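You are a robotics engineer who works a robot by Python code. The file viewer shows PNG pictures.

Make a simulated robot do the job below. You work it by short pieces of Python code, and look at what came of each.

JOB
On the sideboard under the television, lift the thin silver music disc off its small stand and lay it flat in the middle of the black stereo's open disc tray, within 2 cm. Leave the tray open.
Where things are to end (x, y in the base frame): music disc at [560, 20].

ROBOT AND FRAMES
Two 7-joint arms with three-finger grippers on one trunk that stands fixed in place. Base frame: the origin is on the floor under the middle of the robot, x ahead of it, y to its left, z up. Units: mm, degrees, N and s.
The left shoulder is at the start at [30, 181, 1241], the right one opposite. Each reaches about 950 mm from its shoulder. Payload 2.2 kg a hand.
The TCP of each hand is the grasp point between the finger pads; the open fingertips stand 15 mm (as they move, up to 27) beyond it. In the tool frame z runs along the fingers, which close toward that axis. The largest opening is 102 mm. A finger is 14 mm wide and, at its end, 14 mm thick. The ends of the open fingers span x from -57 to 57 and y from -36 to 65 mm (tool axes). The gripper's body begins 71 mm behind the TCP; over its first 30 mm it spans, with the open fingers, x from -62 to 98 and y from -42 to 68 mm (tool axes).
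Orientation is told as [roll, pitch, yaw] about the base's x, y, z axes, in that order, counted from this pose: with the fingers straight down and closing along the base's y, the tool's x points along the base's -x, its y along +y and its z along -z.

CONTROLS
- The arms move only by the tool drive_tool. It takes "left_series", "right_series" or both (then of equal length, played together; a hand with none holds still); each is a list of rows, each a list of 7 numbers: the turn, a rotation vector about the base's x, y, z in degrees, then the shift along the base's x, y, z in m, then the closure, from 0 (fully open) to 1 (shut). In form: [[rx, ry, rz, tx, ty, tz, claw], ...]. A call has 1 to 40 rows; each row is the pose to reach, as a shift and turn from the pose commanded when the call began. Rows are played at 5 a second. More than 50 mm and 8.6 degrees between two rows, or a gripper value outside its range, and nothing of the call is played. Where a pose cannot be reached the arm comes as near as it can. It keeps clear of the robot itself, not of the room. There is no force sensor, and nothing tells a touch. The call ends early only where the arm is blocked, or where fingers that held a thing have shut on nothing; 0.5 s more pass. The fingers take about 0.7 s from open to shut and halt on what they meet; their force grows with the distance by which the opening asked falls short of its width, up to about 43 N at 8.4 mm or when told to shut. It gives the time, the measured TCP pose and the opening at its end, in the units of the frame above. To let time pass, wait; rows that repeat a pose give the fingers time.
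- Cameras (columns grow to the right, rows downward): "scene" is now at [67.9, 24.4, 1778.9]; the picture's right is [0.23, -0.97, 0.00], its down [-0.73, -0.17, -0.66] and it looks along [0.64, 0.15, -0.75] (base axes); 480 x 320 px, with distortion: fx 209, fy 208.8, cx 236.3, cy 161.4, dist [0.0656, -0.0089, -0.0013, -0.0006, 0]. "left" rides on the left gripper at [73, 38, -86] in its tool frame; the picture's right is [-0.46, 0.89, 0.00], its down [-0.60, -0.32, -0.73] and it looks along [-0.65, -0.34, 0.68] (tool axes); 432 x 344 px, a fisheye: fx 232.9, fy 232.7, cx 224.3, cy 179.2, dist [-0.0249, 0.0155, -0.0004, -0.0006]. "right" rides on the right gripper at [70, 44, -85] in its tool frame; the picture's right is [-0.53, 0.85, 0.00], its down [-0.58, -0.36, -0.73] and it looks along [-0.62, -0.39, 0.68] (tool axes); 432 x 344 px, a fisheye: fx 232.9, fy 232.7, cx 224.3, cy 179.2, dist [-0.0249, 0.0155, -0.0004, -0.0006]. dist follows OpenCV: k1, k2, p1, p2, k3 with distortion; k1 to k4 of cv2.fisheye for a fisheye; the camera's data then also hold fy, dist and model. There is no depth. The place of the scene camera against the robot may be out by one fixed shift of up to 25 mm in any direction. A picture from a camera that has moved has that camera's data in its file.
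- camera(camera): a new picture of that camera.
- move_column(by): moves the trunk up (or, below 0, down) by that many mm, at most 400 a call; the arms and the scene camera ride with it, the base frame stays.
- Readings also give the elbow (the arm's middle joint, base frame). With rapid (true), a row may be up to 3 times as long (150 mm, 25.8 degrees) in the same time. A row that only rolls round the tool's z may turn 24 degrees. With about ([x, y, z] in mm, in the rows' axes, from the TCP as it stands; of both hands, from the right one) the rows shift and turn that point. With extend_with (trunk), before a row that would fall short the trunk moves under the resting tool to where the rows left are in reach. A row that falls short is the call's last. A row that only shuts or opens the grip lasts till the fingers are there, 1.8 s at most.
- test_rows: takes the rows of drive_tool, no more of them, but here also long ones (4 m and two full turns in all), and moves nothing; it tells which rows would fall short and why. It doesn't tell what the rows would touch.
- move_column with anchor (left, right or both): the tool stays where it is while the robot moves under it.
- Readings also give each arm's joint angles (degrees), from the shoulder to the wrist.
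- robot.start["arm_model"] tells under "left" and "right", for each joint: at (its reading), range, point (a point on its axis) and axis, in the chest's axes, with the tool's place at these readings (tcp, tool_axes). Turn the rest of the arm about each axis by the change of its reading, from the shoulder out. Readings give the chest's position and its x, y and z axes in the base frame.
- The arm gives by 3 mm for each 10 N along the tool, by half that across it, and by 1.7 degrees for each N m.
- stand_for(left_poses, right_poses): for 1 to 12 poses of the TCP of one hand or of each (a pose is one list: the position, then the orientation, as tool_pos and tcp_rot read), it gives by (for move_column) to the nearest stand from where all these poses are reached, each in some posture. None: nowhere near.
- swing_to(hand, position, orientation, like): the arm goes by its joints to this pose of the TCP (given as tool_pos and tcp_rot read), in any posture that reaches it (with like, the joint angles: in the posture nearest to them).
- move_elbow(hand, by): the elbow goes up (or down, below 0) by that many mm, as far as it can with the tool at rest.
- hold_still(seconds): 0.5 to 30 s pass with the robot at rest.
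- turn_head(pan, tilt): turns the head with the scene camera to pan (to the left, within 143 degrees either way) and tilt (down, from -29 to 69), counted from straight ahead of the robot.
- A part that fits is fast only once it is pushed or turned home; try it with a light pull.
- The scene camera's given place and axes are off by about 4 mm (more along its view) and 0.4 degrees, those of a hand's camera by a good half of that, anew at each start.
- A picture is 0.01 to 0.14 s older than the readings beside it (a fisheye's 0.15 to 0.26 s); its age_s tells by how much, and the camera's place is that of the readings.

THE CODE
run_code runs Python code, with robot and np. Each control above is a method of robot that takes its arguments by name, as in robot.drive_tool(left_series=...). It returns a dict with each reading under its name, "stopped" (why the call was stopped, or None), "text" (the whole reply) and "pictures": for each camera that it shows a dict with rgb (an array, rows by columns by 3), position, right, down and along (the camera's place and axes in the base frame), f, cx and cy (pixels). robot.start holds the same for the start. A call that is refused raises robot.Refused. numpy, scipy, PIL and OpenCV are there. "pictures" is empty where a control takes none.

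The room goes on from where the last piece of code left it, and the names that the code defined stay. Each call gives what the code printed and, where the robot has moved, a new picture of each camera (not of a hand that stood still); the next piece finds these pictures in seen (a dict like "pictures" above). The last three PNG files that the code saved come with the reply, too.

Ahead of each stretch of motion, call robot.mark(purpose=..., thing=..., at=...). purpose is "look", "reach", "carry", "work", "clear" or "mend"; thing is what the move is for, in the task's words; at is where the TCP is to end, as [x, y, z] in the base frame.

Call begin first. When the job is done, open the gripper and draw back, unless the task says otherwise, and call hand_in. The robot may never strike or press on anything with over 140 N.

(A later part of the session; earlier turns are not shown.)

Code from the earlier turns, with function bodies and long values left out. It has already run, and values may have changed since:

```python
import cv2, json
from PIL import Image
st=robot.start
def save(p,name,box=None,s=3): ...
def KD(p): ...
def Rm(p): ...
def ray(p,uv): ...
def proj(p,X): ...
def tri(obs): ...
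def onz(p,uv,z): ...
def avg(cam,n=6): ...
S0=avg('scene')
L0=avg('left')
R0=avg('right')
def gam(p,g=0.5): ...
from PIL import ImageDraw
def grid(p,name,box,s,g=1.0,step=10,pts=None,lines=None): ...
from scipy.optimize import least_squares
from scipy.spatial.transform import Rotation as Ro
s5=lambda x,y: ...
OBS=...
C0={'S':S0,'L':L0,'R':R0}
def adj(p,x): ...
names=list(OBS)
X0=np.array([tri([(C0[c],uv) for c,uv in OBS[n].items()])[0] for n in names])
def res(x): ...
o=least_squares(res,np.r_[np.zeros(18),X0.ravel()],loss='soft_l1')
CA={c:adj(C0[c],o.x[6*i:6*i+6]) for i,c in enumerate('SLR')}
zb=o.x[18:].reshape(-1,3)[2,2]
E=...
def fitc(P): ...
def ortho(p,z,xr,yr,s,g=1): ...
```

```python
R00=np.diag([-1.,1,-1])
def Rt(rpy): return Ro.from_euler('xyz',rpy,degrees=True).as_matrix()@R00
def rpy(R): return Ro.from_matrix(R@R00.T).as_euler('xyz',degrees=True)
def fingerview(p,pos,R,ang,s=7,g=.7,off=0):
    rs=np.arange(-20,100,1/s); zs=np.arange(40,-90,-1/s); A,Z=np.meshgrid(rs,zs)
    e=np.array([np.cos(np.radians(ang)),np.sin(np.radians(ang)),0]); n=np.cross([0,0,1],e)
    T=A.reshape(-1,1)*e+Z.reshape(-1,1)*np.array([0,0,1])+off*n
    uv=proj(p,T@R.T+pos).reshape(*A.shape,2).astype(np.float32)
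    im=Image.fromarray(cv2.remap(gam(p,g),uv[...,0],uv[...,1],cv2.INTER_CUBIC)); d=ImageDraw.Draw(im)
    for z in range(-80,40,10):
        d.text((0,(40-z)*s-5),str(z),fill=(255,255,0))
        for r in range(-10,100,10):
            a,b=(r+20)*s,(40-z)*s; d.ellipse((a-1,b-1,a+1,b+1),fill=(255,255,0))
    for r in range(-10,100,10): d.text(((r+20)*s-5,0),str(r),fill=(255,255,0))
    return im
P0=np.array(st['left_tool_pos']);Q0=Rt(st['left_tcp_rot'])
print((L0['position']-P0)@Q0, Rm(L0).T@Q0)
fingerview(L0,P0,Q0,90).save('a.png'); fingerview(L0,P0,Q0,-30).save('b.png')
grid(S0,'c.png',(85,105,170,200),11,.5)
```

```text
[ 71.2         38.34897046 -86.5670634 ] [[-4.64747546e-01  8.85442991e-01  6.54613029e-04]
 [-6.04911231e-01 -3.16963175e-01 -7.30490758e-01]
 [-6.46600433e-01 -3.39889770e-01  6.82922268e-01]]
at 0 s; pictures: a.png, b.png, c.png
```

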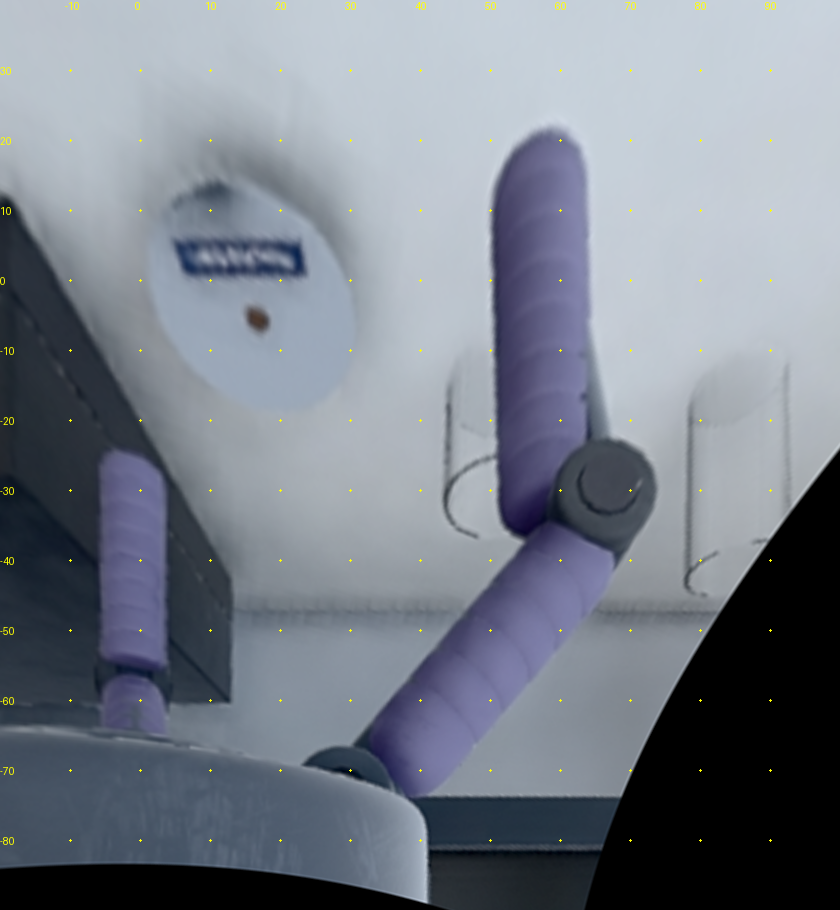

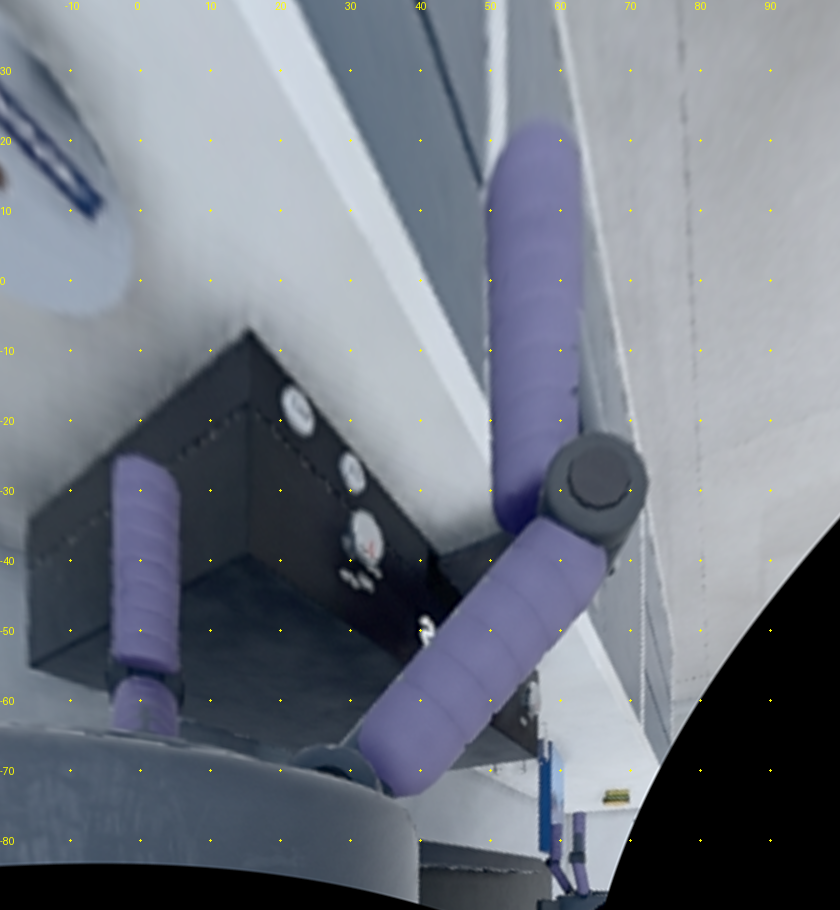

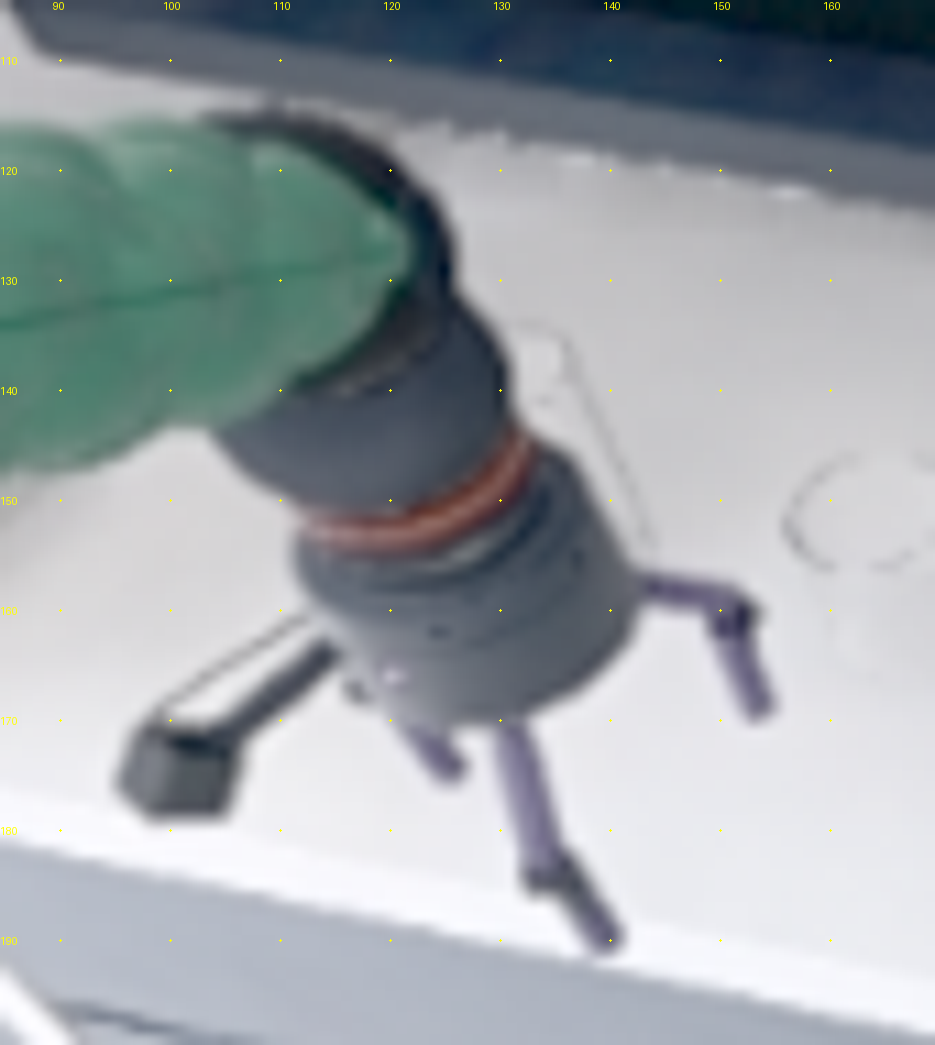

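```python
def hand(yaw,pitch,top=-30,roll=0):
    # fingers along yaw, pitched down; the finger at tool angle 'top' is uppermost
    z=np.array([1.,0,0]);up=np.array([0,0,1.]);n=np.cross(z,up)
    a=np.radians(top); x=np.cos(a)*up-np.sin(a)*n; y=np.cross(z,x)
    return Ro.from_euler('xyz',[roll,pitch,yaw],degrees=True).as_matrix()@np.c_[x,y,z]
def row(P,Q,P0,Q0,c):
    return list(Ro.from_matrix(Q@Q0.T).as_rotvec(degrees=True))+list((np.array(P)-P0)/1000)+[c]
AM=st['arm_model']['left']
CH=np.array(st['chest position']);CX=np.array(st['chest axes']).T
def fk(q,ch=None):
    ch=CH if ch is None else ch
    R=np.eye(3);t=np.zeros(3);pts=[]
    for i in range(7):
        a=np.array(AM['axis'][i]);p=np.array(AM['point'][i]);pts.append(R@p+t)
        Ri=Ro.from_rotvec(a/np.linalg.norm(a)*np.radians(q[i]-AM['at'][i])).as_matrix()
        t=R@(p-Ri@p)+t;R=R@Ri
    return CX@(R@AM['tcp']+t)+ch,CX@R@np.array(AM['tool_axes']).T,np.array(pts)@CX.T+ch
RG=np.array(AM['range'])
def ik(P,Q,q0,lim=True):
    def f(q):
        p,R,_=fk(q);return np.r_[p-P,5*Ro.from_matrix(R@Q.T).as_rotvec(degrees=True),0.03*(q-q0)*[2,2,2,1,1,1,1]]
    o=least_squares(f,q0,bounds=(RG[:,0],RG[:,1]) if lim else (-1e3,1e3));return o.x,np.abs(o.fun[:6]).max()
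q=np.array(st['left_joint angles'])
from scipy.spatial.transform import Slerp
W=[(P0,Q0),(np.array([500,439,930.]),hand(0,12)),(np.array([601,439,882.]),hand(0,12)),(np.array([470,380,950.]),hand(-25,12)),(np.array([520,200,950.]),hand(-70,14)),(np.array([554,88,900.]),hand(-85,14))]
for (a,A),(b,B) in zip(W,W[1:]):
    sl=Slerp([0,1],Ro.from_matrix([A,B])); print('turn',Ro.from_matrix(B@A.T).as_rotvec(degrees=True).round(0),rpy(B).round(1))
    for t in np.linspace(0,1,13)[1:]:
        q,e=ik(a+(b-a)*t,sl(t).as_matrix(),q,False)
        if round(t*12)%4==0: print(q.round(0),round(e,1),fk(q)[2][[3,5]].round(0).tolist())
r=robot.test_rows(left_series=[row(P,Q,P0,Q0,.7) for P,Q in W[1:]]);print(r['text'])
print(robot.stand_for(left_poses=[list(P)+list(rpy(Q)) for P,Q in W[1:]])['text'])
```

```text
turn [-97. -26. 120.] [-67.   57.9 109.8]
[ 46.  23.   8.  93.  24.  51. -22.] 0.0 [[169.0, 423.0, 1487.0], [385.0, 577.0, 1262.0]]
[ 55.  30.  15. 100.  78.  51. -37.] 0.0 [[174.0, 468.0, 1419.0], [306.0, 558.0, 1110.0]]
[ 53.  43.  24. 103. 129.  72. -42.] 0.0 [[217.0, 479.0, 1318.0], [276.0, 439.0, 977.0]]
turn [0. 0. 0.] [-67.   57.9 109.8]
[ 50.  47.  24.  96. 131.  70. -41.] 0.0 [[237.0, 469.0, 1300.0], [310.0, 439.0, 961.0]]
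[ 48.  50.  25.  89. 133.  67. -39.] 0.0 [[255.0, 458.0, 1281.0], [344.0, 439.0, 945.0]]
[ 45.  54.  25.  82. 135.  64. -36.] 0.0 [[271.0, 446.0, 1260.0], [377.0, 439.0, 929.0]]
turn [  0.   0. -25.] [-67.   57.9  84.8]
[ 49.  49.  24.  90. 123.  66. -36.] 0.0 [[247.0, 464.0, 1288.0], [336.0, 452.0, 952.0]]
[ 53.  45.  23.  97. 110.  67. -35.] 0.0 [[222.0, 478.0, 1313.0], [300.0, 464.0, 975.0]]
[ 56.  41.  21. 103.  98.  67. -34.] 0.0 [[198.0, 487.0, 1338.0], [267.0, 474.0, 997.0]]
turn [  2.   1. -45.] [-63.5  57.2  42.7]
[ 51.  42.  21.  99.  87.  65. -28.] 0.0 [[226.0, 470.0, 1336.0], [316.0, 463.0, 1000.0]]
[ 43.  45.  21.  94.  76.  64. -20.] 0.0 [[261.0, 446.0, 1331.0], [376.0, 442.0, 1003.0]]
[ 35.  48.  21.  86.  65.  65. -11.] 0.0 [[297.0, 413.0, 1320.0], [444.0, 408.0, 1005.0]]
turn [  0.   0. -15.] [-63.5  57.2  27.7]
[31. 53. 22. 80. 63. 66. -9.] 0.0 [[319.0, 390.0, 1300.0], [474.0, 377.0, 989.0]]
[27. 57. 23. 74. 61. 66. -7.] 0.0 [[339.0, 364.0, 1277.0], [504.0, 344.0, 972.0]]
[23. 62. 23. 67. 59. 68. -3.] 0.0 [[355.0, 335.0, 1252.0], [535.0, 309.0, 955.0]]
every row is in reach
by: 0.0
at 0 s; pictures: scene
```

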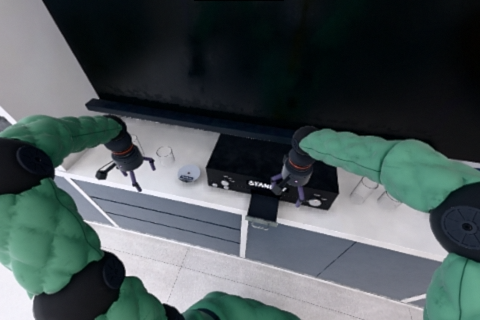

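```python
cur={'P':P0.copy(),'Q':Q0.copy(),'c':0.}
def play(poses,**kw):
    rows=[row(P,Q,cur['P'],cur['Q'],float(c)) for P,Q,c in poses]
    r=robot.drive_tool(left_series=rows,**kw)
    cur.update(P=np.array(poses[-1][0],float),Q=poses[-1][1],c=poses[-1][2])
    print(r['text']); print('stopped',r['stopped'],'| err',(np.array(r['left_tool_pos'])-cur['P']).round(1),Ro.from_matrix(Rt(r['left_tcp_rot'])@cur['Q'].T).as_rotvec(degrees=True).round(2))
    return r
ease=lambda t:t*t*(3-2*t)
def sl(A,B,t): return Ro.from_rotvec(t*Ro.from_matrix(B@A.T).as_rotvec()).as_matrix()@A
def dirv(yaw): return np.array([np.cos(np.radians(yaw)),np.sin(np.radians(yaw)),0])
DC=np.array([671,439,877.]); YAW=-15
P1=DC-150*dirv(YAW); P1[2]=903; Q1=hand(YAW,12)
ctrl=P1-70*Q1[:,2]+[0,0,30]
N=28;poses=[]
for i in range(1,N+1):
    t=ease(i/N); P=(1-t)**2*P0+2*t*(1-t)*ctrl+t*t*P1
    poses.append((P,sl(Q0,Q1,t),0.7*t))
for P,Q,c in poses[::3]: print(P.round(0),(P+Q@[88,46,-90]).round(0),(P+Q@[0,0,-228]).round(0))
t=robot.test_rows(left_series=[row(P,Q,P0,Q0,c) for P,Q,c in poses])['text'];print(t)
if 'every row' in t:
    robot.mark(purpose='reach',thing='music disc',at=P1.round(0).tolist())
    r1=play(poses); L1=avg('left'); save(gam(L1,.8),'a.png',None,3)
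```

```text
[ 436.  494. 1139.] [ 347.  540. 1228.] [ 436.  496. 1367.]
[ 438.  494. 1119.] [ 345.  539. 1204.] [ 435.  515. 1346.]
[ 444.  494. 1084.] [ 341.  533. 1159.] [ 428.  551. 1304.]
[ 453.  493. 1041.] [ 339.  520. 1105.] [ 411.  590. 1242.]
[466. 492. 998.] [ 344.  498. 1054.] [ 383.  618. 1168.]
[481. 489. 961.] [ 359.  473. 1015.] [ 352.  624. 1093.]
[496. 485. 933.] [380. 449. 990.] [ 328.  606. 1028.]
[511. 482. 916.] [404. 431. 978.] [314. 575. 983.]
[522. 479. 906.] [423. 420. 974.] [311. 547. 958.]
[526. 478. 903.] [430. 417. 974.] [311. 536. 950.]
every row is in reach
time: 6.8
left_tool_pos: [524.8, 477.3, 905.9]
left_tcp_rot: [-66.6, 58.0, 94.8]
left_finger_gap: 29.4
left_joint angles: [57.2, 48.7, 21.8, 84.4, 103.5, 65.6, -24.6]
left_elbow: [210.0, 493.8, 1287.6]
right_tool_pos: [491.0, -55.3, 1162.9]
right_tcp_rot: [-0.1, 0.1, -0.1]
right_finger_gap: 99.8
right_joint angles: [-20.2, 15.9, 24.4, 90.4, -22.2, 58.5, 33.4]
right_elbow: [221.8, -217.6, 1546.0]
left joints allow a turn about the tool's z of: [150.0, -200.0]
trunk travel left (down, up): [-325.0, 215.0]
chest position: [2.8, 1.6, 1238.9]
chest axes: [[1.0, 0.0, -0.0028], [0.0, 1.0, -0.0017], [0.0028, 0.0017, 1.0]]
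head pan, tilt: [13.4, 48.6]
stopped None | err [-1.3 -0.5  2.9] [-0.12  0.19 -0.32]
at 7 s; pictures: scene, left, a.png
```

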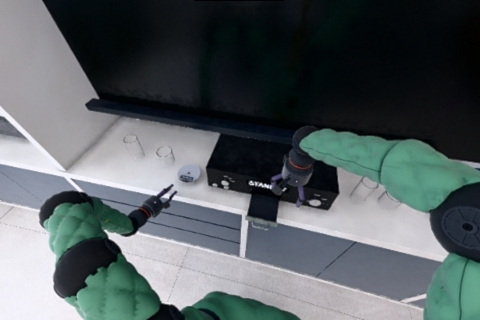

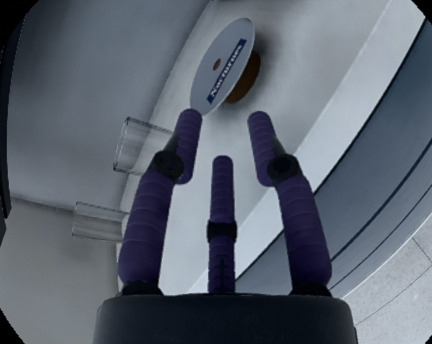

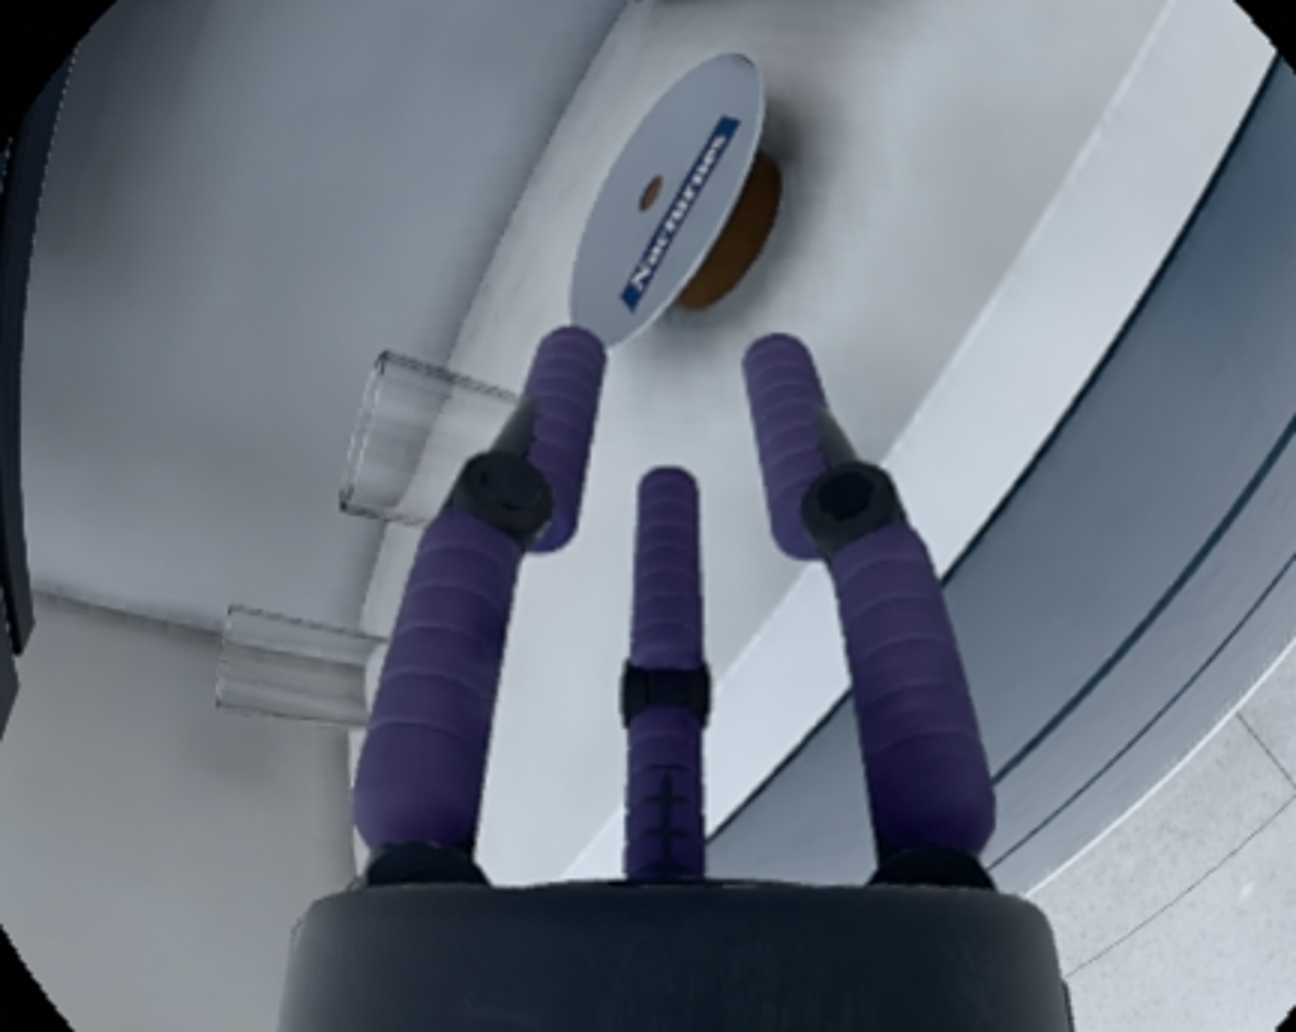

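```python
grid(L1,'a.png',(175,8,280,123),9,.6)
P1m=np.array(r1['left_tool_pos']);Q1m=Rt(r1['left_tcp_rot'])
print((L1['position']-P1m)@Q1m, Rm(L1).T@Q1m)
print(tri([(L0,OBS['disc']['L']),(L1,(651/3-.5,194/3-.5))]))
im=Image.new('RGB',(1680,910));im.paste(fingerview(L1,P1m,Q1m,90),(0,0)); im.paste(fingerview(L1,P1m,Q1m,-30),(840,0));im.save('b.png')
rr=robot.camera(camera='left');print(rr['text'])
```

```text
[ 73.22557711  39.59816649 -83.43392636] [[-0.46512051  0.88524549  0.00182586]
 [-0.60499423 -0.31636547 -0.7306811 ]
 [-0.64625451 -0.3409594   0.68271649]]
(array([667.4, 438.6, 882.8]), [1.3, 1.3])
taken
at 7 s; pictures: a.png, b.png
```

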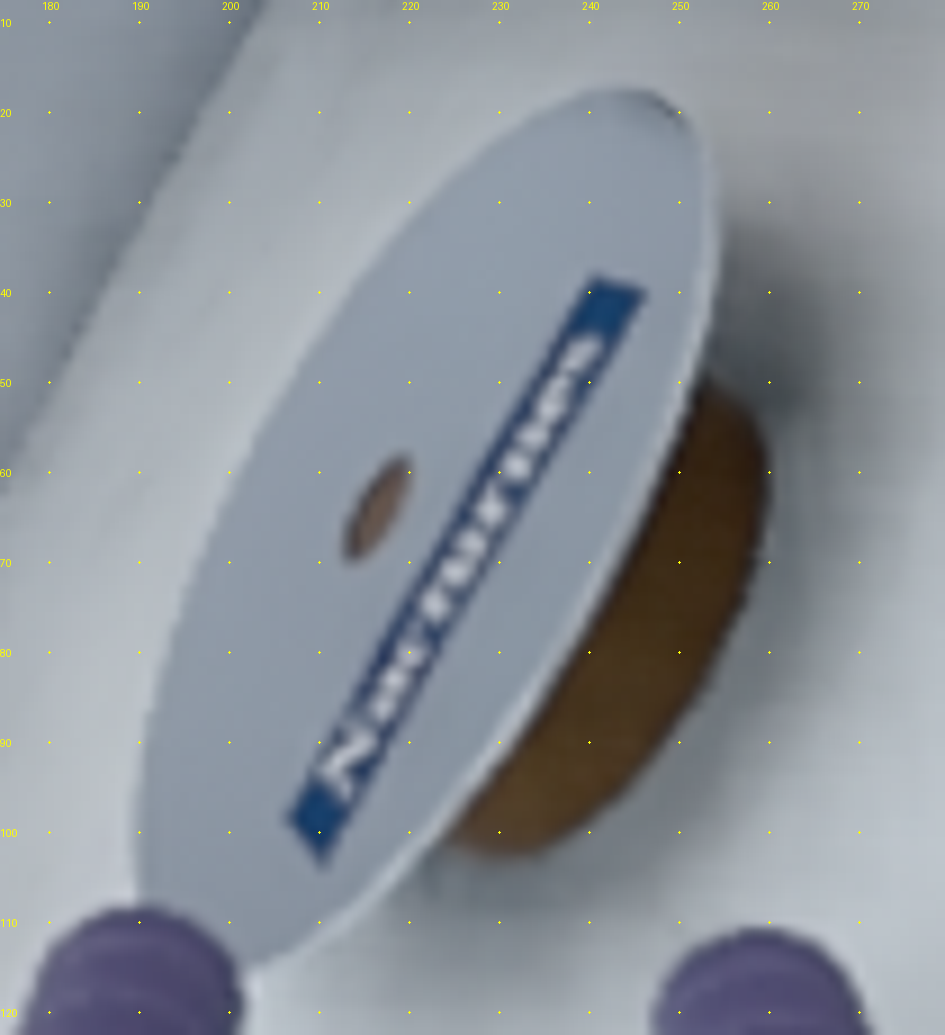

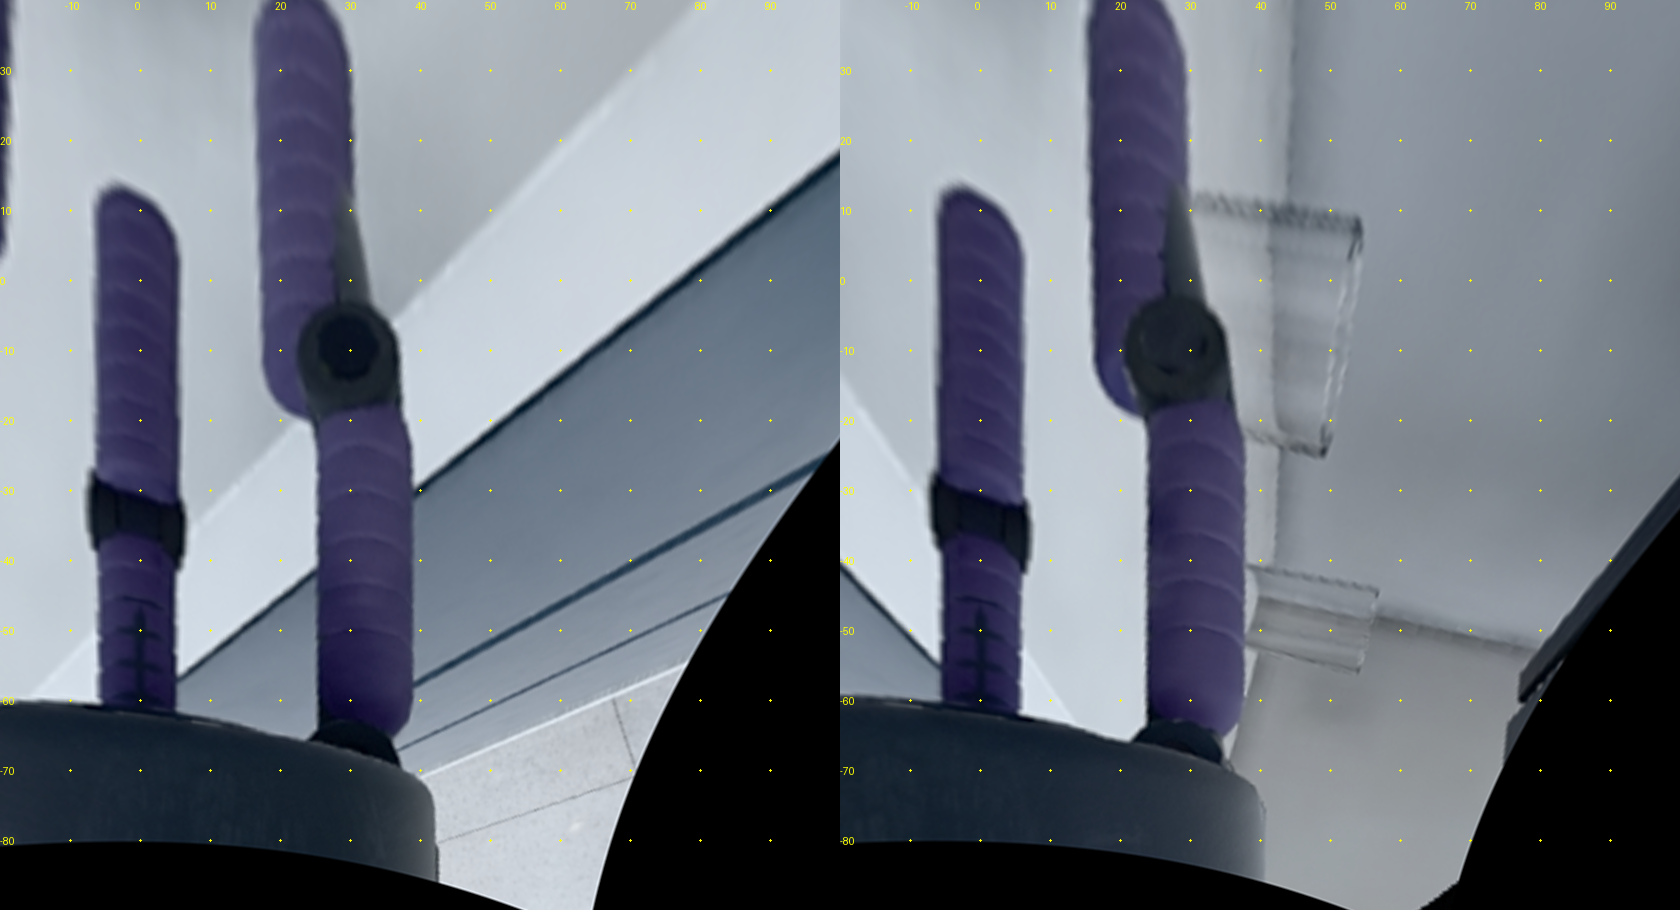

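```python
MR=(Rm(L1).T@Q1m+Rm(L0).T@Q0)/2; MP=np.array([73,38.3,-85.8])
def camat(p,P,Q):
    q=dict(p);q['position']=P+Q@MP
    for i,k in enumerate(('right','down','along')): q[k]=Q@MR[i]
    return q
C1=camat(L1,P1,Q1); print(C1['position'],L1['position'])
g9=lambda a:np.array(a)/9+[175-.5,8-.5]
far=g9([(136,830),(146,720),(180,595),(235,470),(300,355),(380,250),(470,160),(550,107),(625,88),(136,880)])
near=g9([(721,240),(712,330),(690,410),(650,510),(600,612),(545,700),(490,775),(420,855),(340,922),(270,960)])
foot=g9([(770,465),(762,550),(735,632),(690,712),(630,788),(570,835),(510,856)])
for z in (876,878,880,882,884):
    Pp=np.r_[onz(C1,far,z),onz(C1,near,z-1.5)]
    print(z,fitc(Pp),onz(C1,g9((377,509)),z).round(1))
for z in (846,849,852,855,858): print(z,fitc(onz(C1,foot,z)))
for z in (850,855): print(onz(C1,np.array([(1170,5),(1040,200),(890,440),(740,650),(600,840)])/3-.5,z).round(1))
```

```text
[435.86456248 429.87792943 963.94564549] [436.3 428.2 966.3]
876 (array([683.8, 441. ]), np.float64(63.6), array([-1.4,  0.6,  2.4,  1.9,  1.6, -0.5, -1.6, -2. , -1.9, -0.9, -0.3,
        0.9,  1.4,  1.5,  1.7,  1.1,  0.4, -0.5, -1.9, -2.6])) [683.7 441.2 876. ]
878 (array([678.2, 440.7]), np.float64(62.1), array([-1.4,  0.6,  2.3,  1.8,  1.5, -0.5, -1.6, -2. , -1.8, -0.9, -0.3,
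        0.9,  1.3,  1.4,  1.6,  1.1,  0.4, -0.5, -1.9, -2.5])) [678.  440.9 878. ]
880 (array([672.6, 440.5]), np.float64(60.7), array([-1.3,  0.6,  2.2,  1.7,  1.5, -0.5, -1.5, -1.9, -1.8, -0.8, -0.3,
        0.9,  1.3,  1.4,  1.6,  1. ,  0.4, -0.5, -1.8, -2.5])) [672.4 440.7 880. ]
882 (array([667. , 440.2]), np.float64(59.2), array([-1.3,  0.6,  2.2,  1.7,  1.4, -0.5, -1.5, -1.9, -1.7, -0.8, -0.3,
        0.8,  1.3,  1.3,  1.5,  1. ,  0.4, -0.4, -1.8, -2.4])) [666.8 440.4 882. ]
884 (array([661.4, 440. ]), np.float64(57.7), array([-1.2,  0.6,  2.1,  1.6,  1.4, -0.5, -1.5, -1.8, -1.6, -0.8, -0.3,
        0.8,  1.2,  1.3,  1.5,  1. ,  0.4, -0.4, -1.7, -2.3])) [661.1 440.1 884. ]
846 (array([677.4, 440.8]), np.float64(33.3), array([ 0. , -0.1,  0.1, -0.1,  0.1, -0.1,  0.1]))
849 (array([671.2, 440.5]), np.float64(32.5), array([ 0. , -0.1,  0.1, -0.1,  0.1, -0.1,  0.1]))
852 (array([665.1, 440.2]), np.float64(31.6), array([ 0. , -0.1,  0.1, -0.1,  0.1, -0.1,  0.1]))
855 (array([659., 440.]), np.float64(30.8), array([ 0. , -0.1,  0.1, -0.1,  0.1, -0.1,  0.1]))
858 (array([652.8, 439.7]), np.float64(29.9), array([ 0. , -0.1,  0.1, -0.1,  0.1, -0.1,  0.1]))
[[541.2 329.3 850. ]
 [545.4 391.7 850. ]
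 [543.8 457.  850. ]
 [543.4 523.7 850. ]
 [539.6 615.4 850. ]]
[[536.6 333.7 855. ]
 [540.6 393.3 855. ]
 [539.1 455.8 855. ]
 [538.7 519.6 855. ]
 [535.1 607.2 855. ]]
at 7 s; pictures: none, as the robot has not moved
```

```python
DC=np.array([669,440.4,881.]); YAW=-5; Q2=hand(YAW,5)
P2=DC-69*dirv(YAW); P2[2]=880
ctrl=P2-42*Q2[:,2]
N=10;poses=[]
for i in range(1,N+1):
    t=ease(i/N); P=(1-t)**2*P1+2*t*(1-t)*ctrl+t*t*P2; Q=sl(Q1,Q2,min(1,t*1.25))
    poses.append((P,Q,0.7))
    tips=[P+Q@[22*np.cos(a),22*np.sin(a),20] for a in np.radians([-30,90,210])]
    print(P.round(0),[(round(np.linalg.norm((x-DC)[:2])),round(x[2],1)) for x in tips])
robot.mark(purpose='reach',thing='music disc',at=P2.round(0).tolist())
r2=play(poses); L2=avg('left'); C2=camat(L2,P2,Q2); print(C2['position'],L2['position'])
def circ(c,r,n=None,k=73):
    a=np.linspace(0,2*np.pi,k); X=np.c_[r*np.cos(a),r*np.sin(a),0*a]
    if n is not None: X=X@Ro.align_vectors([n],[[0,0,1]])[0].as_matrix().T
    return X+c
grid(L2,'a.png',(130,20,330,260),5,.6,lines=[proj(C2,circ(DC,60)),proj(C2,circ(DC-[0,0,31],32.3))])
```

```text
[528. 476. 902.] [(121, np.float64(919.4)), (130, np.float64(887.1)), (129, np.float64(887.1))]
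[533. 472. 899.] [(116, np.float64(916.9)), (124, np.float64(884.5)), (124, np.float64(884.5))]
[541. 467. 895.] [(108, np.float64(913.5)), (115, np.float64(881.0)), (115, np.float64(881.1))]
[550. 461. 891.] [(98, np.float64(910.0)), (105, np.float64(877.3)), (104, np.float64(877.4))]
[561. 456. 888.] [(87, np.float64(906.7)), (93, np.float64(874.0)), (93, np.float64(874.1))]
[572. 452. 885.] [(75, np.float64(904.2)), (81, np.float64(871.4)), (81, np.float64(871.4))]
[583. 449. 882.] [(65, np.float64(902.4)), (70, np.float64(869.6)), (71, np.float64(869.6))]
[592. 447. 881.] [(56, np.float64(901.1)), (62, np.float64(868.2)), (62, np.float64(868.2))]
[598. 447. 880.] [(49, np.float64(900.4)), (56, np.float64(867.5)), (56, np.float64(867.5))]
[600. 446. 880.] [(47, np.float64(900.2)), (54, np.float64(867.3)), (54, np.float64(867.3))]
time: 9.2
left_tool_pos: [598.4, 443.6, 882.6]
left_tcp_rot: [-80.1, 59.8, 93.4]
left_finger_gap: 29.4
left_joint angles: [48.3, 57.5, 24.4, 76.6, 124.5, 70.8, -32.3]
left_elbow: [261.2, 458.4, 1235.1]
right_tool_pos: [491.0, -55.4, 1162.9]
right_tcp_rot: [-0.1, 0.1, -0.1]
right_finger_gap: 99.8
right_joint angles: [-20.3, 15.8, 24.4, 90.4, -22.2, 58.5, 33.5]
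right_elbow: [221.8, -217.6, 1546.0]
left joints allow a turn about the tool's z of: [140.0, -200.0]
trunk travel left (down, up): [-325.0, 215.0]
chest position: [3.2, 1.3, 1238.9]
chest axes: [[1.0, 0.0, -0.003], [0.0, 1.0, -0.0014], [0.003, 0.0014, 1.0]]
head pan, tilt: [13.4, 48.6]
stopped None | err [-1.9 -2.8  2.6] [-0.17 -0.02 -0.16]
[512.86860453 384.12483076 931.3801181 ] [512.5 382.8 934.5]
at 9 s; pictures: scene, left, a.png
```

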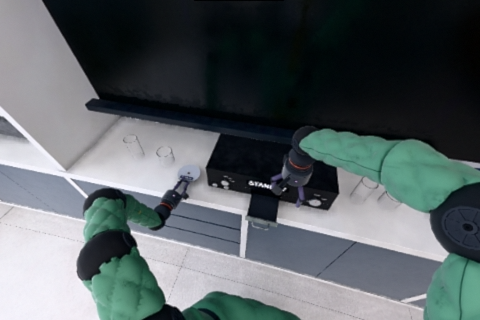

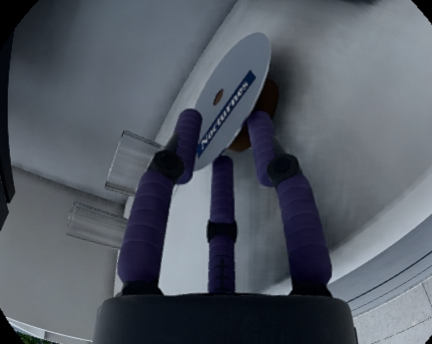

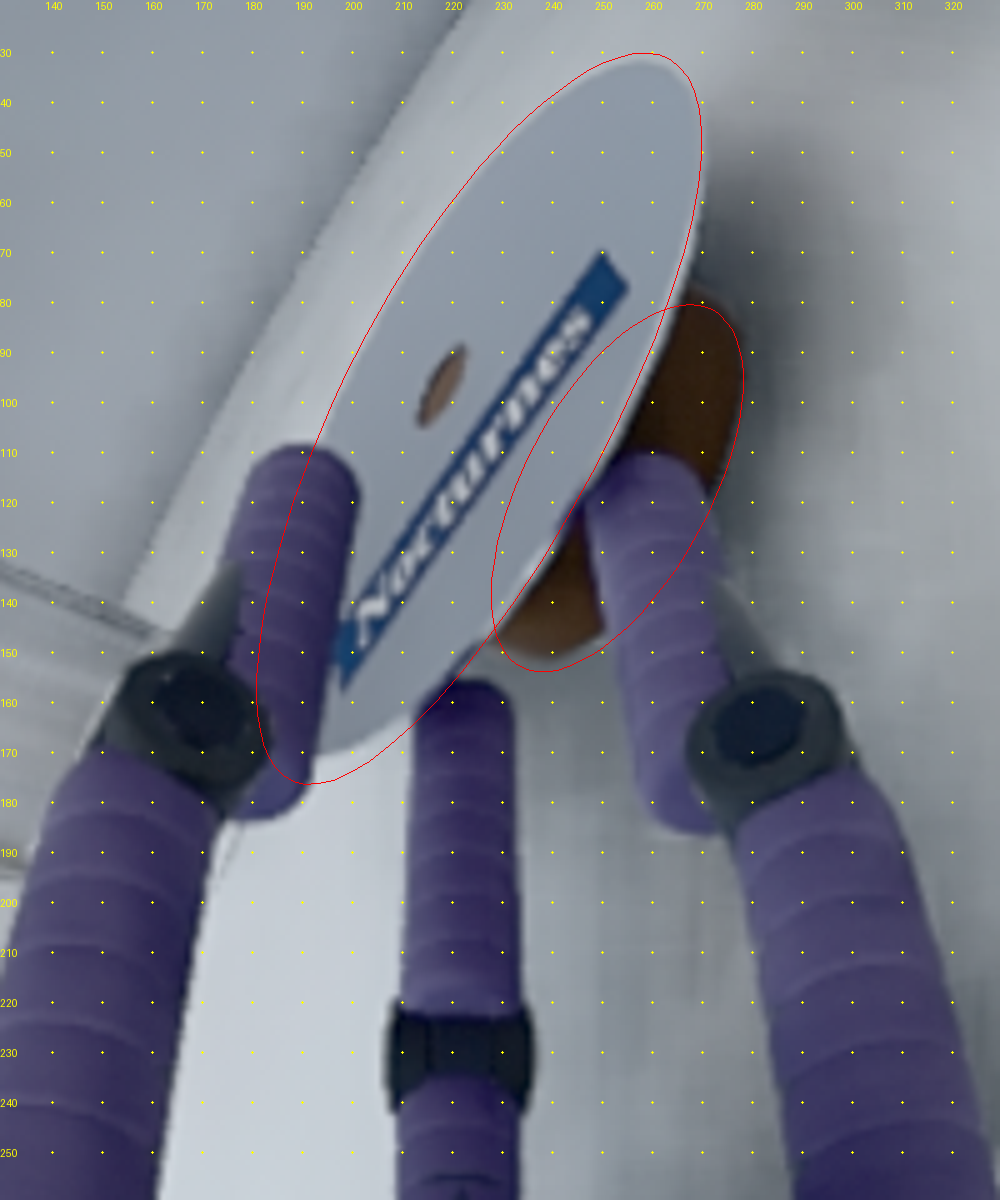

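```python
g5=lambda a:np.array(a)/5+[130-.5,20-.5]
far=g5([(325,430),(365,335),(420,245),(490,155),(570,88),(640,61)])
near=g5([(706,160),(697,255),(660,360),(622,445),(540,578),(495,635),(400,720),(340,752)])
for z in (879,880,881,882):
    Pp=np.r_[onz(C2,far,z),onz(C2,near,z-1.5)]
    print(z,fitc(Pp),onz(C2,g5((441,386)),z).round(1))
print('hole',tri([(C1,g9((377,509))),(C2,g5((441,386)))]),tri([(L0,OBS['disc']['L']),(C2,g5((441,386)))]))
for a,b,c in [((593,274),(603,249),(245,524)),((648,290),(630,287),(205,463)),((324,868),(343,692),(597,313))]:
    print(tri([(C1,g9(a)),(C2,g5(b))]),tri([(L0,np.array(c)/12+[213.5,114.5]),(C2,g5(b))]))
def fing(P,Q,r,zt):
    out=[]
    for a in np.radians([-30,90,210]):
        c=P+Q@[r*np.cos(a),r*np.sin(a),zt-7]; n=c-(P+Q@MP); out.append(circ(c,7,n/np.linalg.norm(n),25))
    return out
grid(L2,'a.png',(160,90,290,200),8,.6,lines=[proj(C2,x) for x in fing(P2,Q2,21.7,27)])
```

```text
879 (array([675.9, 440.8]), np.float64(60.8), array([-1.2,  2.7,  1.2,  0.1, -2.2, -1.8, -0.6,  1.1,  1.2,  1.6,  1. ,
        0.3, -1.9, -1.8])) [675.2 440.9 879. ]
880 (array([672.8, 439.7]), np.float64(59.6), array([-1.2,  2.6,  1.2,  0.1, -2.2, -1.8, -0.6,  1.1,  1.2,  1.6,  1. ,
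        0.3, -1.8, -1.7])) [672.1 439.8 880. ]
881 (array([669.7, 438.7]), np.float64(58.4), array([-1.2,  2.6,  1.1,  0.1, -2.1, -1.7, -0.6,  1.1,  1.2,  1.6,  0.9,
        0.3, -1.8, -1.6])) [669.  438.7 881. ]
882 (array([666.6, 437.6]), np.float64(57.2), array([-1.2,  2.5,  1.1,  0.1, -2.1, -1.6, -0.6,  1. ,  1.1,  1.5,  0.9,
        0.3, -1.7, -1.6])) [665.9 437.6 882. ]
hole (array([674.9, 440.8, 879.1]), [0.0, 0.0]) (array([668.9, 439. , 880.7]), [0.4, 0.4])
(array([650.3, 405.7, 879.7]), [0.1, 0.1]) (array([646.5, 405.1, 881.1]), [0.0, 0.0])
(array([636.7, 405.8, 879.3]), [0.1, 0.1]) (array([631.4, 405.1, 881.4]), [0.2, 0.2])
(array([641.3, 476.8, 877.4]), [0.3, 0.3]) (array([634.1, 472.8, 879.6]), [1.3, 1.3])
at 9 s; pictures: a.png
```

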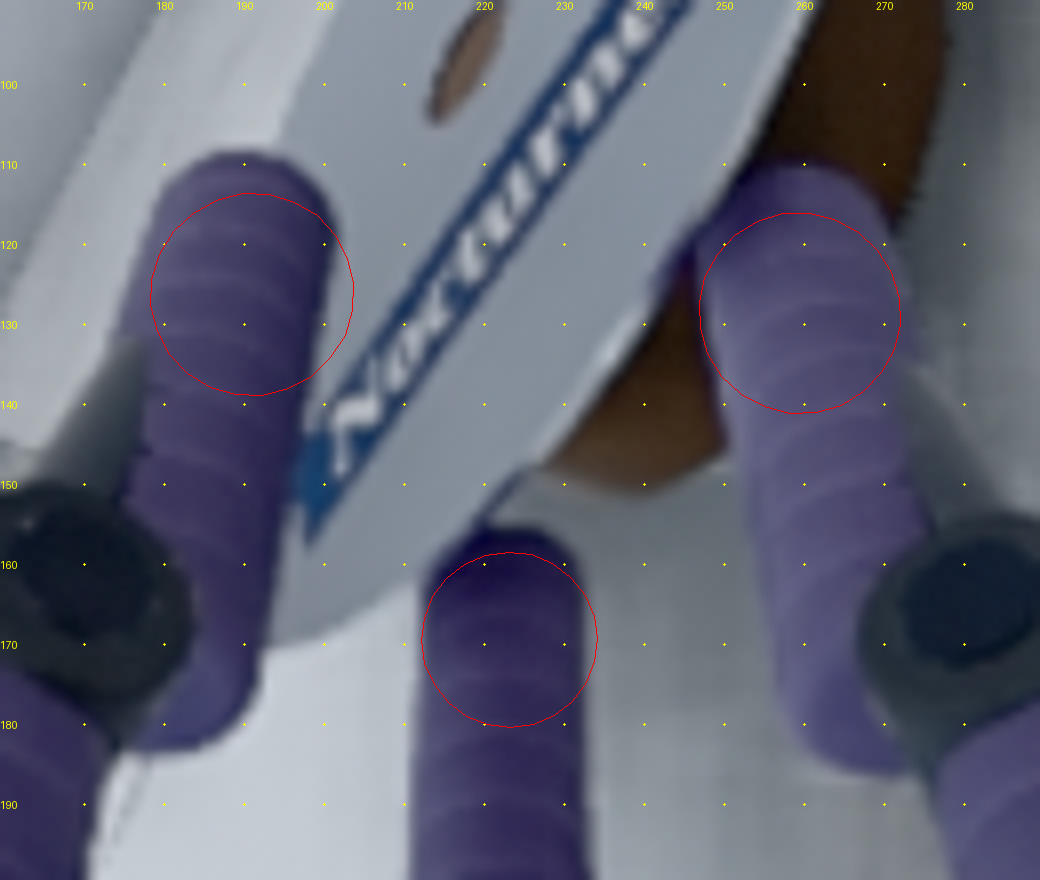

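```python
P3=P2+2.5*dirv(YAW)+[0,0,6.6]
robot.mark(purpose='reach',thing='music disc',at=P3.round(0).tolist())
poses=[(P2+(P3-P2)*t,Q2,c) for t,c in [(.3,.76),(.65,.82),(.9,.88),(1,1.0)]]
r3=play(poses); L3=avg('left'); C3=camat(L3,P3,Q2)
grid(L3,'a.png',(130,20,330,260),5,.6)
```

```text
time: 11.3
left_tool_pos: [600.6, 444.9, 888.3]
left_tcp_rot: [-79.3, 59.7, 94.1]
left_finger_gap: 1.9
left_joint angles: [47.8, 56.3, 24.5, 77.4, 125.0, 70.1, -32.4]
left_elbow: [263.1, 455.7, 1245.7]
right_tool_pos: [491.0, -55.3, 1162.9]
right_tcp_rot: [-0.1, 0.1, -0.1]
right_finger_gap: 99.8
right_joint angles: [-20.3, 15.9, 24.4, 90.4, -22.2, 58.5, 33.5]
right_elbow: [221.8, -217.6, 1546.0]
left joints allow a turn about the tool's z of: [140.0, -200.0]
trunk travel left (down, up): [-325.0, 215.0]
chest position: [3.2, 1.3, 1238.9]
chest axes: [[1.0, 0.0, -0.003], [0.0, 1.0, -0.0015], [0.003, 0.0015, 1.0]]
head pan, tilt: [13.4, 48.6]
stopped None | err [-2.2 -1.3  1.7] [-0.1   0.39 -0.15]
at 11 s; pictures: scene, left, a.png
```

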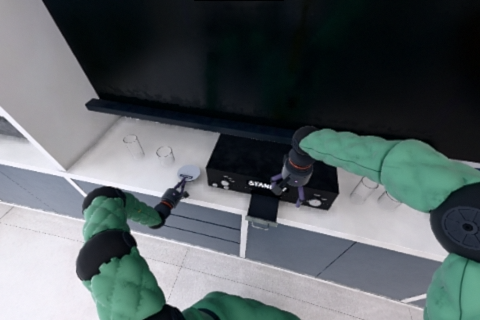

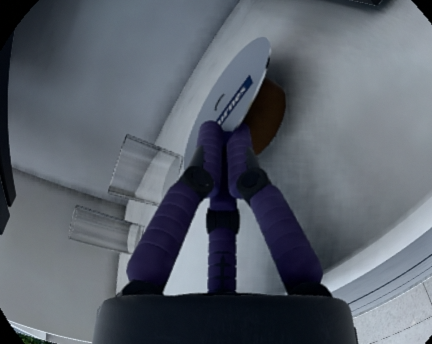

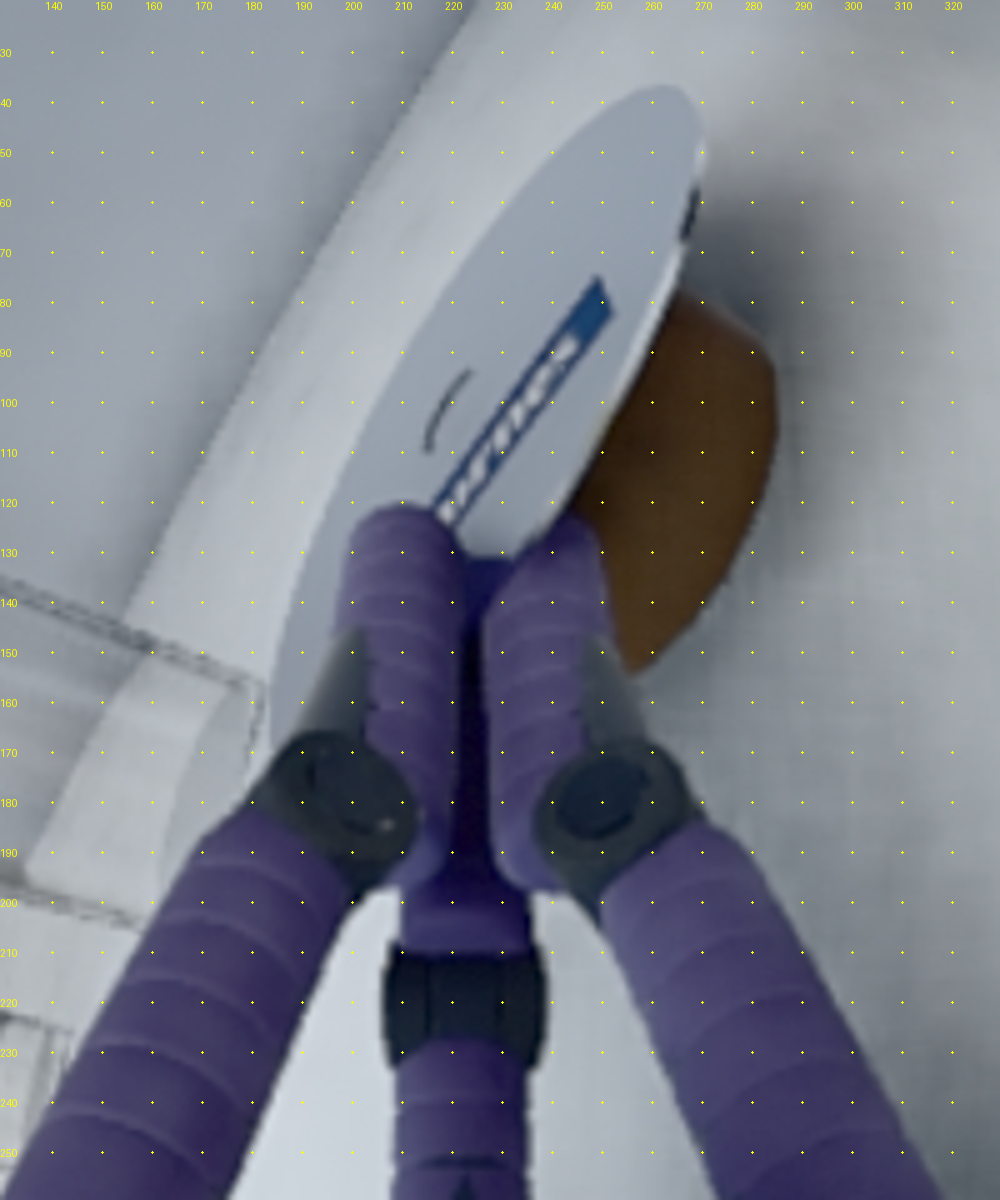

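```python
def fitdisc(C,far,near,hole,x0,extra=[]):
    def f(x):
        n=np.array([x[3],x[4],1]);n/=np.linalg.norm(n);r=[]
        for cam,pts,off in [(C,far,0),(C,near,1.5)]+extra:
            uv=proj(cam,circ(x[:3]-off*n,60,n,1441))
            for p in pts: r.append(np.linalg.norm(uv-p,axis=1).min())
        if hole is not None: r+=list(proj(C,x[:3])-hole)
        return np.array(r)
    o=least_squares(f,x0,x_scale=[1,1,1,.02,.02],diff_step=None);return o.x,o.fun
far=g5([(271,690),(292,585),(330,470),(385,355),(450,250),(530,160),(600,105),(660,85)])
near=g5([(704,150),(690,245),(655,340),(612,430),(565,510)])
x,f=fitdisc(C3,far,near,g5((450,411)),[672,440,884,.08,0]);print(x.round(3),f.round(1))
n=np.array([x[3],x[4],1]);n/=np.linalg.norm(n)
H=Ro.from_euler('xyz',[0,5,YAW],degrees=True).as_matrix()
print('in hand (fwd,left,up)',(x[:3]-P3)@H,np.degrees(n@H))
DT=(x[:3]-P3)@Q2; NT=n@Q2
from scipy.interpolate import BSpline
cp=np.array([[*x[:3],-5,5],[x[0]-2,x[1],925,-5,5],[600,445,945,-15,7],[505,370,950,-42,10],[505,200,950,-72,12],[545,100,945,-83,13],[557,45,925,-85,13]])
k=3;kn=np.r_[[0]*k,np.linspace(0,1,len(cp)-k+1),[1]*k];bs=BSpline(kn,cp,k)
N=26;poses=[];last=P3
for i in range(1,N+1):
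    v=bs(ease(i/N));Q=hand(v[3],v[4]);P=v[:3]-Q@DT;poses.append((P,Q,1.0))
    print(v.round(0),P.round(0),round(np.linalg.norm(P-last)),'corner',round(np.linalg.norm(v[:2]-[634,317])-60),'knob',round(np.linalg.norm(v[:2]-[612,np.clip(v[1],198,238)])-60),(P-228*Q[:,2]).round(0));last=P
print(robot.test_rows(left_series=[row(P,Q,P3,Q2,c) for P,Q,c in poses])['text'])
```

```text
[ 6.78880e+02  4.43722e+02  8.82694e+02  5.20000e-02 -8.00000e-03] [ 0.1  0.5  0.2  0.5  0.8  0.   0.4  0.2  0.3  0.3  0.1  0.2  0.7 -0.8
 -1. ]
in hand (fwd,left,up) [76.10391678  4.17020248  2.73717847] [-1.98143482 -0.20526652 57.2611398 ]
[679. 444. 885.  -5.   5.] [603. 446. 889.] 2 corner 74 knob 156 [376. 466. 909.]
[678. 444. 891.  -5.   5.] [602. 446. 895.] 6 corner 74 knob 156 [376. 466. 915.]
[676. 444. 899.  -5.   5.] [600. 447. 903.] 9 corner 73 knob 155 [374. 468. 923.]
[671. 444. 909.  -6.   5.] [595. 447. 913.] 11 corner 72 knob 154 [369. 471. 934.]
[663. 443. 919.  -7.   5.] [587. 448. 923.] 13 corner 69 knob 151 [361. 476. 945.]
[650. 442. 927.  -9.   6.] [574. 450. 932.] 15 corner 66 knob 148 [350. 485. 955.]
[633. 440. 934. -12.   6.] [558. 451. 940.] 18 corner 63 knob 143 [336. 496. 964.]
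[614. 435. 939. -15.   7.] [539. 451. 945.] 20 corner 60 knob 137 [321. 510. 972.]
[592. 428. 943. -19.   7.] [519. 449. 950.] 20 corner 58 knob 131 [306. 524. 979.]
[571. 416. 945. -24.   8.] [500. 444. 953.] 20 corner 58 knob 123 [295. 537. 985.]
[551. 401. 947. -30.   9.] [484. 435. 956.] 19 corner 58 knob 114 [288. 547. 990.]
[534. 380. 948. -36.   9.] [471. 421. 958.] 19 corner 58 knob 102 [289. 553. 995.]
[521. 354. 949. -42.  10.] [462. 402. 959.] 21 corner 59 knob 88 [297. 554. 998.]
[512. 324. 950. -49.  10.] [460. 378. 961.] 24 corner 62 knob 71 [ 313.  547. 1002.]
[508. 290. 950. -56.  11.] [463. 350. 961.] 28 corner 68 knob 56 [ 336.  534. 1004.]
[509. 255. 950. -62.  11.] [469. 319. 962.] 31 corner 80 knob 45 [ 363.  516. 1007.]
[512. 220. 949. -67.  12.] [479. 288. 962.] 33 corner 95 knob 40 [ 393.  494. 1008.]
[518. 188. 948. -72.  12.] [491. 258. 962.] 32 corner 113 knob 34 [ 422.  470. 1009.]
[526. 158. 947. -76.  12.] [503. 230. 961.] 31 corner 132 knob 35 [ 449.  446. 1010.]
[533. 131. 945. -79.  13.] [515. 204. 959.] 29 corner 151 knob 43 [ 472.  422. 1008.]
[541. 107. 941. -81.  13.] [525. 180. 955.] 26 corner 170 knob 56 [ 491.  400. 1006.]
[547.  86. 937. -83.  13.] [533. 160. 951.] 22 corner 187 knob 70 [ 505.  380. 1002.]
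[551.  69. 933. -84.  13.] [539. 143. 947.] 19 corner 201 knob 83 [515. 364. 998.]
[554.  56. 929. -85.  13.] [543. 130. 943.] 14 corner 213 knob 93 [522. 351. 995.]
[556.  48. 926. -85.  13.] [546. 122. 940.] 9 corner 220 knob 100 [526. 343. 992.]
[557.  45. 925. -85.  13.] [546. 119. 939.] 3 corner 223 knob 103 [527. 340. 991.]
every row is in reach
at 11 s; pictures: scene
```

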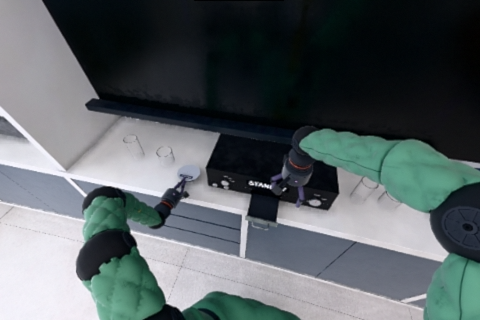

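```python
def onpl(C,uv,p0,n):
    d=np.atleast_2d(ray(C,uv));return C['position']+d*(((p0-C['position'])@n)/(d@n))[:,None]
for up in (1,2,3,4):
    A=np.r_[onpl(C3,far,P3+up*H[:,2],H[:,2]),onpl(C3,near,P3+(up-1.5)*H[:,2],H[:,2])]
    print(up,fitc((A-P3)@H),((onpl(C3,g5([(565,510),(520,553),(599,275),(616,313),(450,411)]),P3+up*H[:,2],H[:,2])-P3)@H).round(1).tolist())
print(((onz(C2,g5([(603,249),(630,287),(441,386)]),880)-P3)@H).round(1))
grid(L3,'a.png',(190,85,265,160),13,.6)
```

```text
1 (array([87.7,  7.8]), np.float64(68.2), array([-5.7, -5.8,  1.2,  6.2,  6.9, -2.1, -6.4, -5.7, -1.9,  1.3,  2.8,
        3.7,  3.6])) [[16.9, -19.0, 1.0], [19.0, -10.7, 1.0], [58.7, -31.5, 1.0], [43.5, -32.6, 1.0], [79.0, 5.9, 1.0]]
2 (array([83.7,  6. ]), np.float64(66.6), array([-5.5, -5.6,  1.2,  6. ,  6.7, -2. , -6.3, -5.6, -1.9,  1.3,  2.7,
        3.6,  3.5])) [[14.5, -20.2, 2.0], [16.5, -12.0, 2.0], [55.4, -32.4, 2.0], [40.5, -33.4, 2.0], [75.2, 4.2, 2.0]]
3 (array([79.7,  4.2]), np.float64(64.9), array([-5.4, -5.5,  1.1,  5.9,  6.6, -2. , -6.1, -5.4, -1.8,  1.2,  2.6,
        3.5,  3.4])) [[12.1, -21.4, 3.0], [14.1, -13.4, 3.0], [52.0, -33.2, 3.0], [37.5, -34.3, 3.0], [71.4, 2.4, 3.0]]
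4 (array([75.7,  2.4]), np.float64(63.3), array([-5.2, -5.4,  1.1,  5.7,  6.4, -1.9, -5.9, -5.2, -1.8,  1.2,  2.6,
        3.4,  3.3])) [[9.7, -22.5, 4.0], [11.7, -14.8, 4.0], [48.7, -34.1, 4.0], [34.5, -35.2, 4.0], [67.6, 0.7, 4.0]]
[[ 50.4 -36.4  -2.2]
 [ 36.4 -37.6  -3.4]
 [ 69.9  -0.3  -0.5]]
at 11 s; pictures: a.png
```

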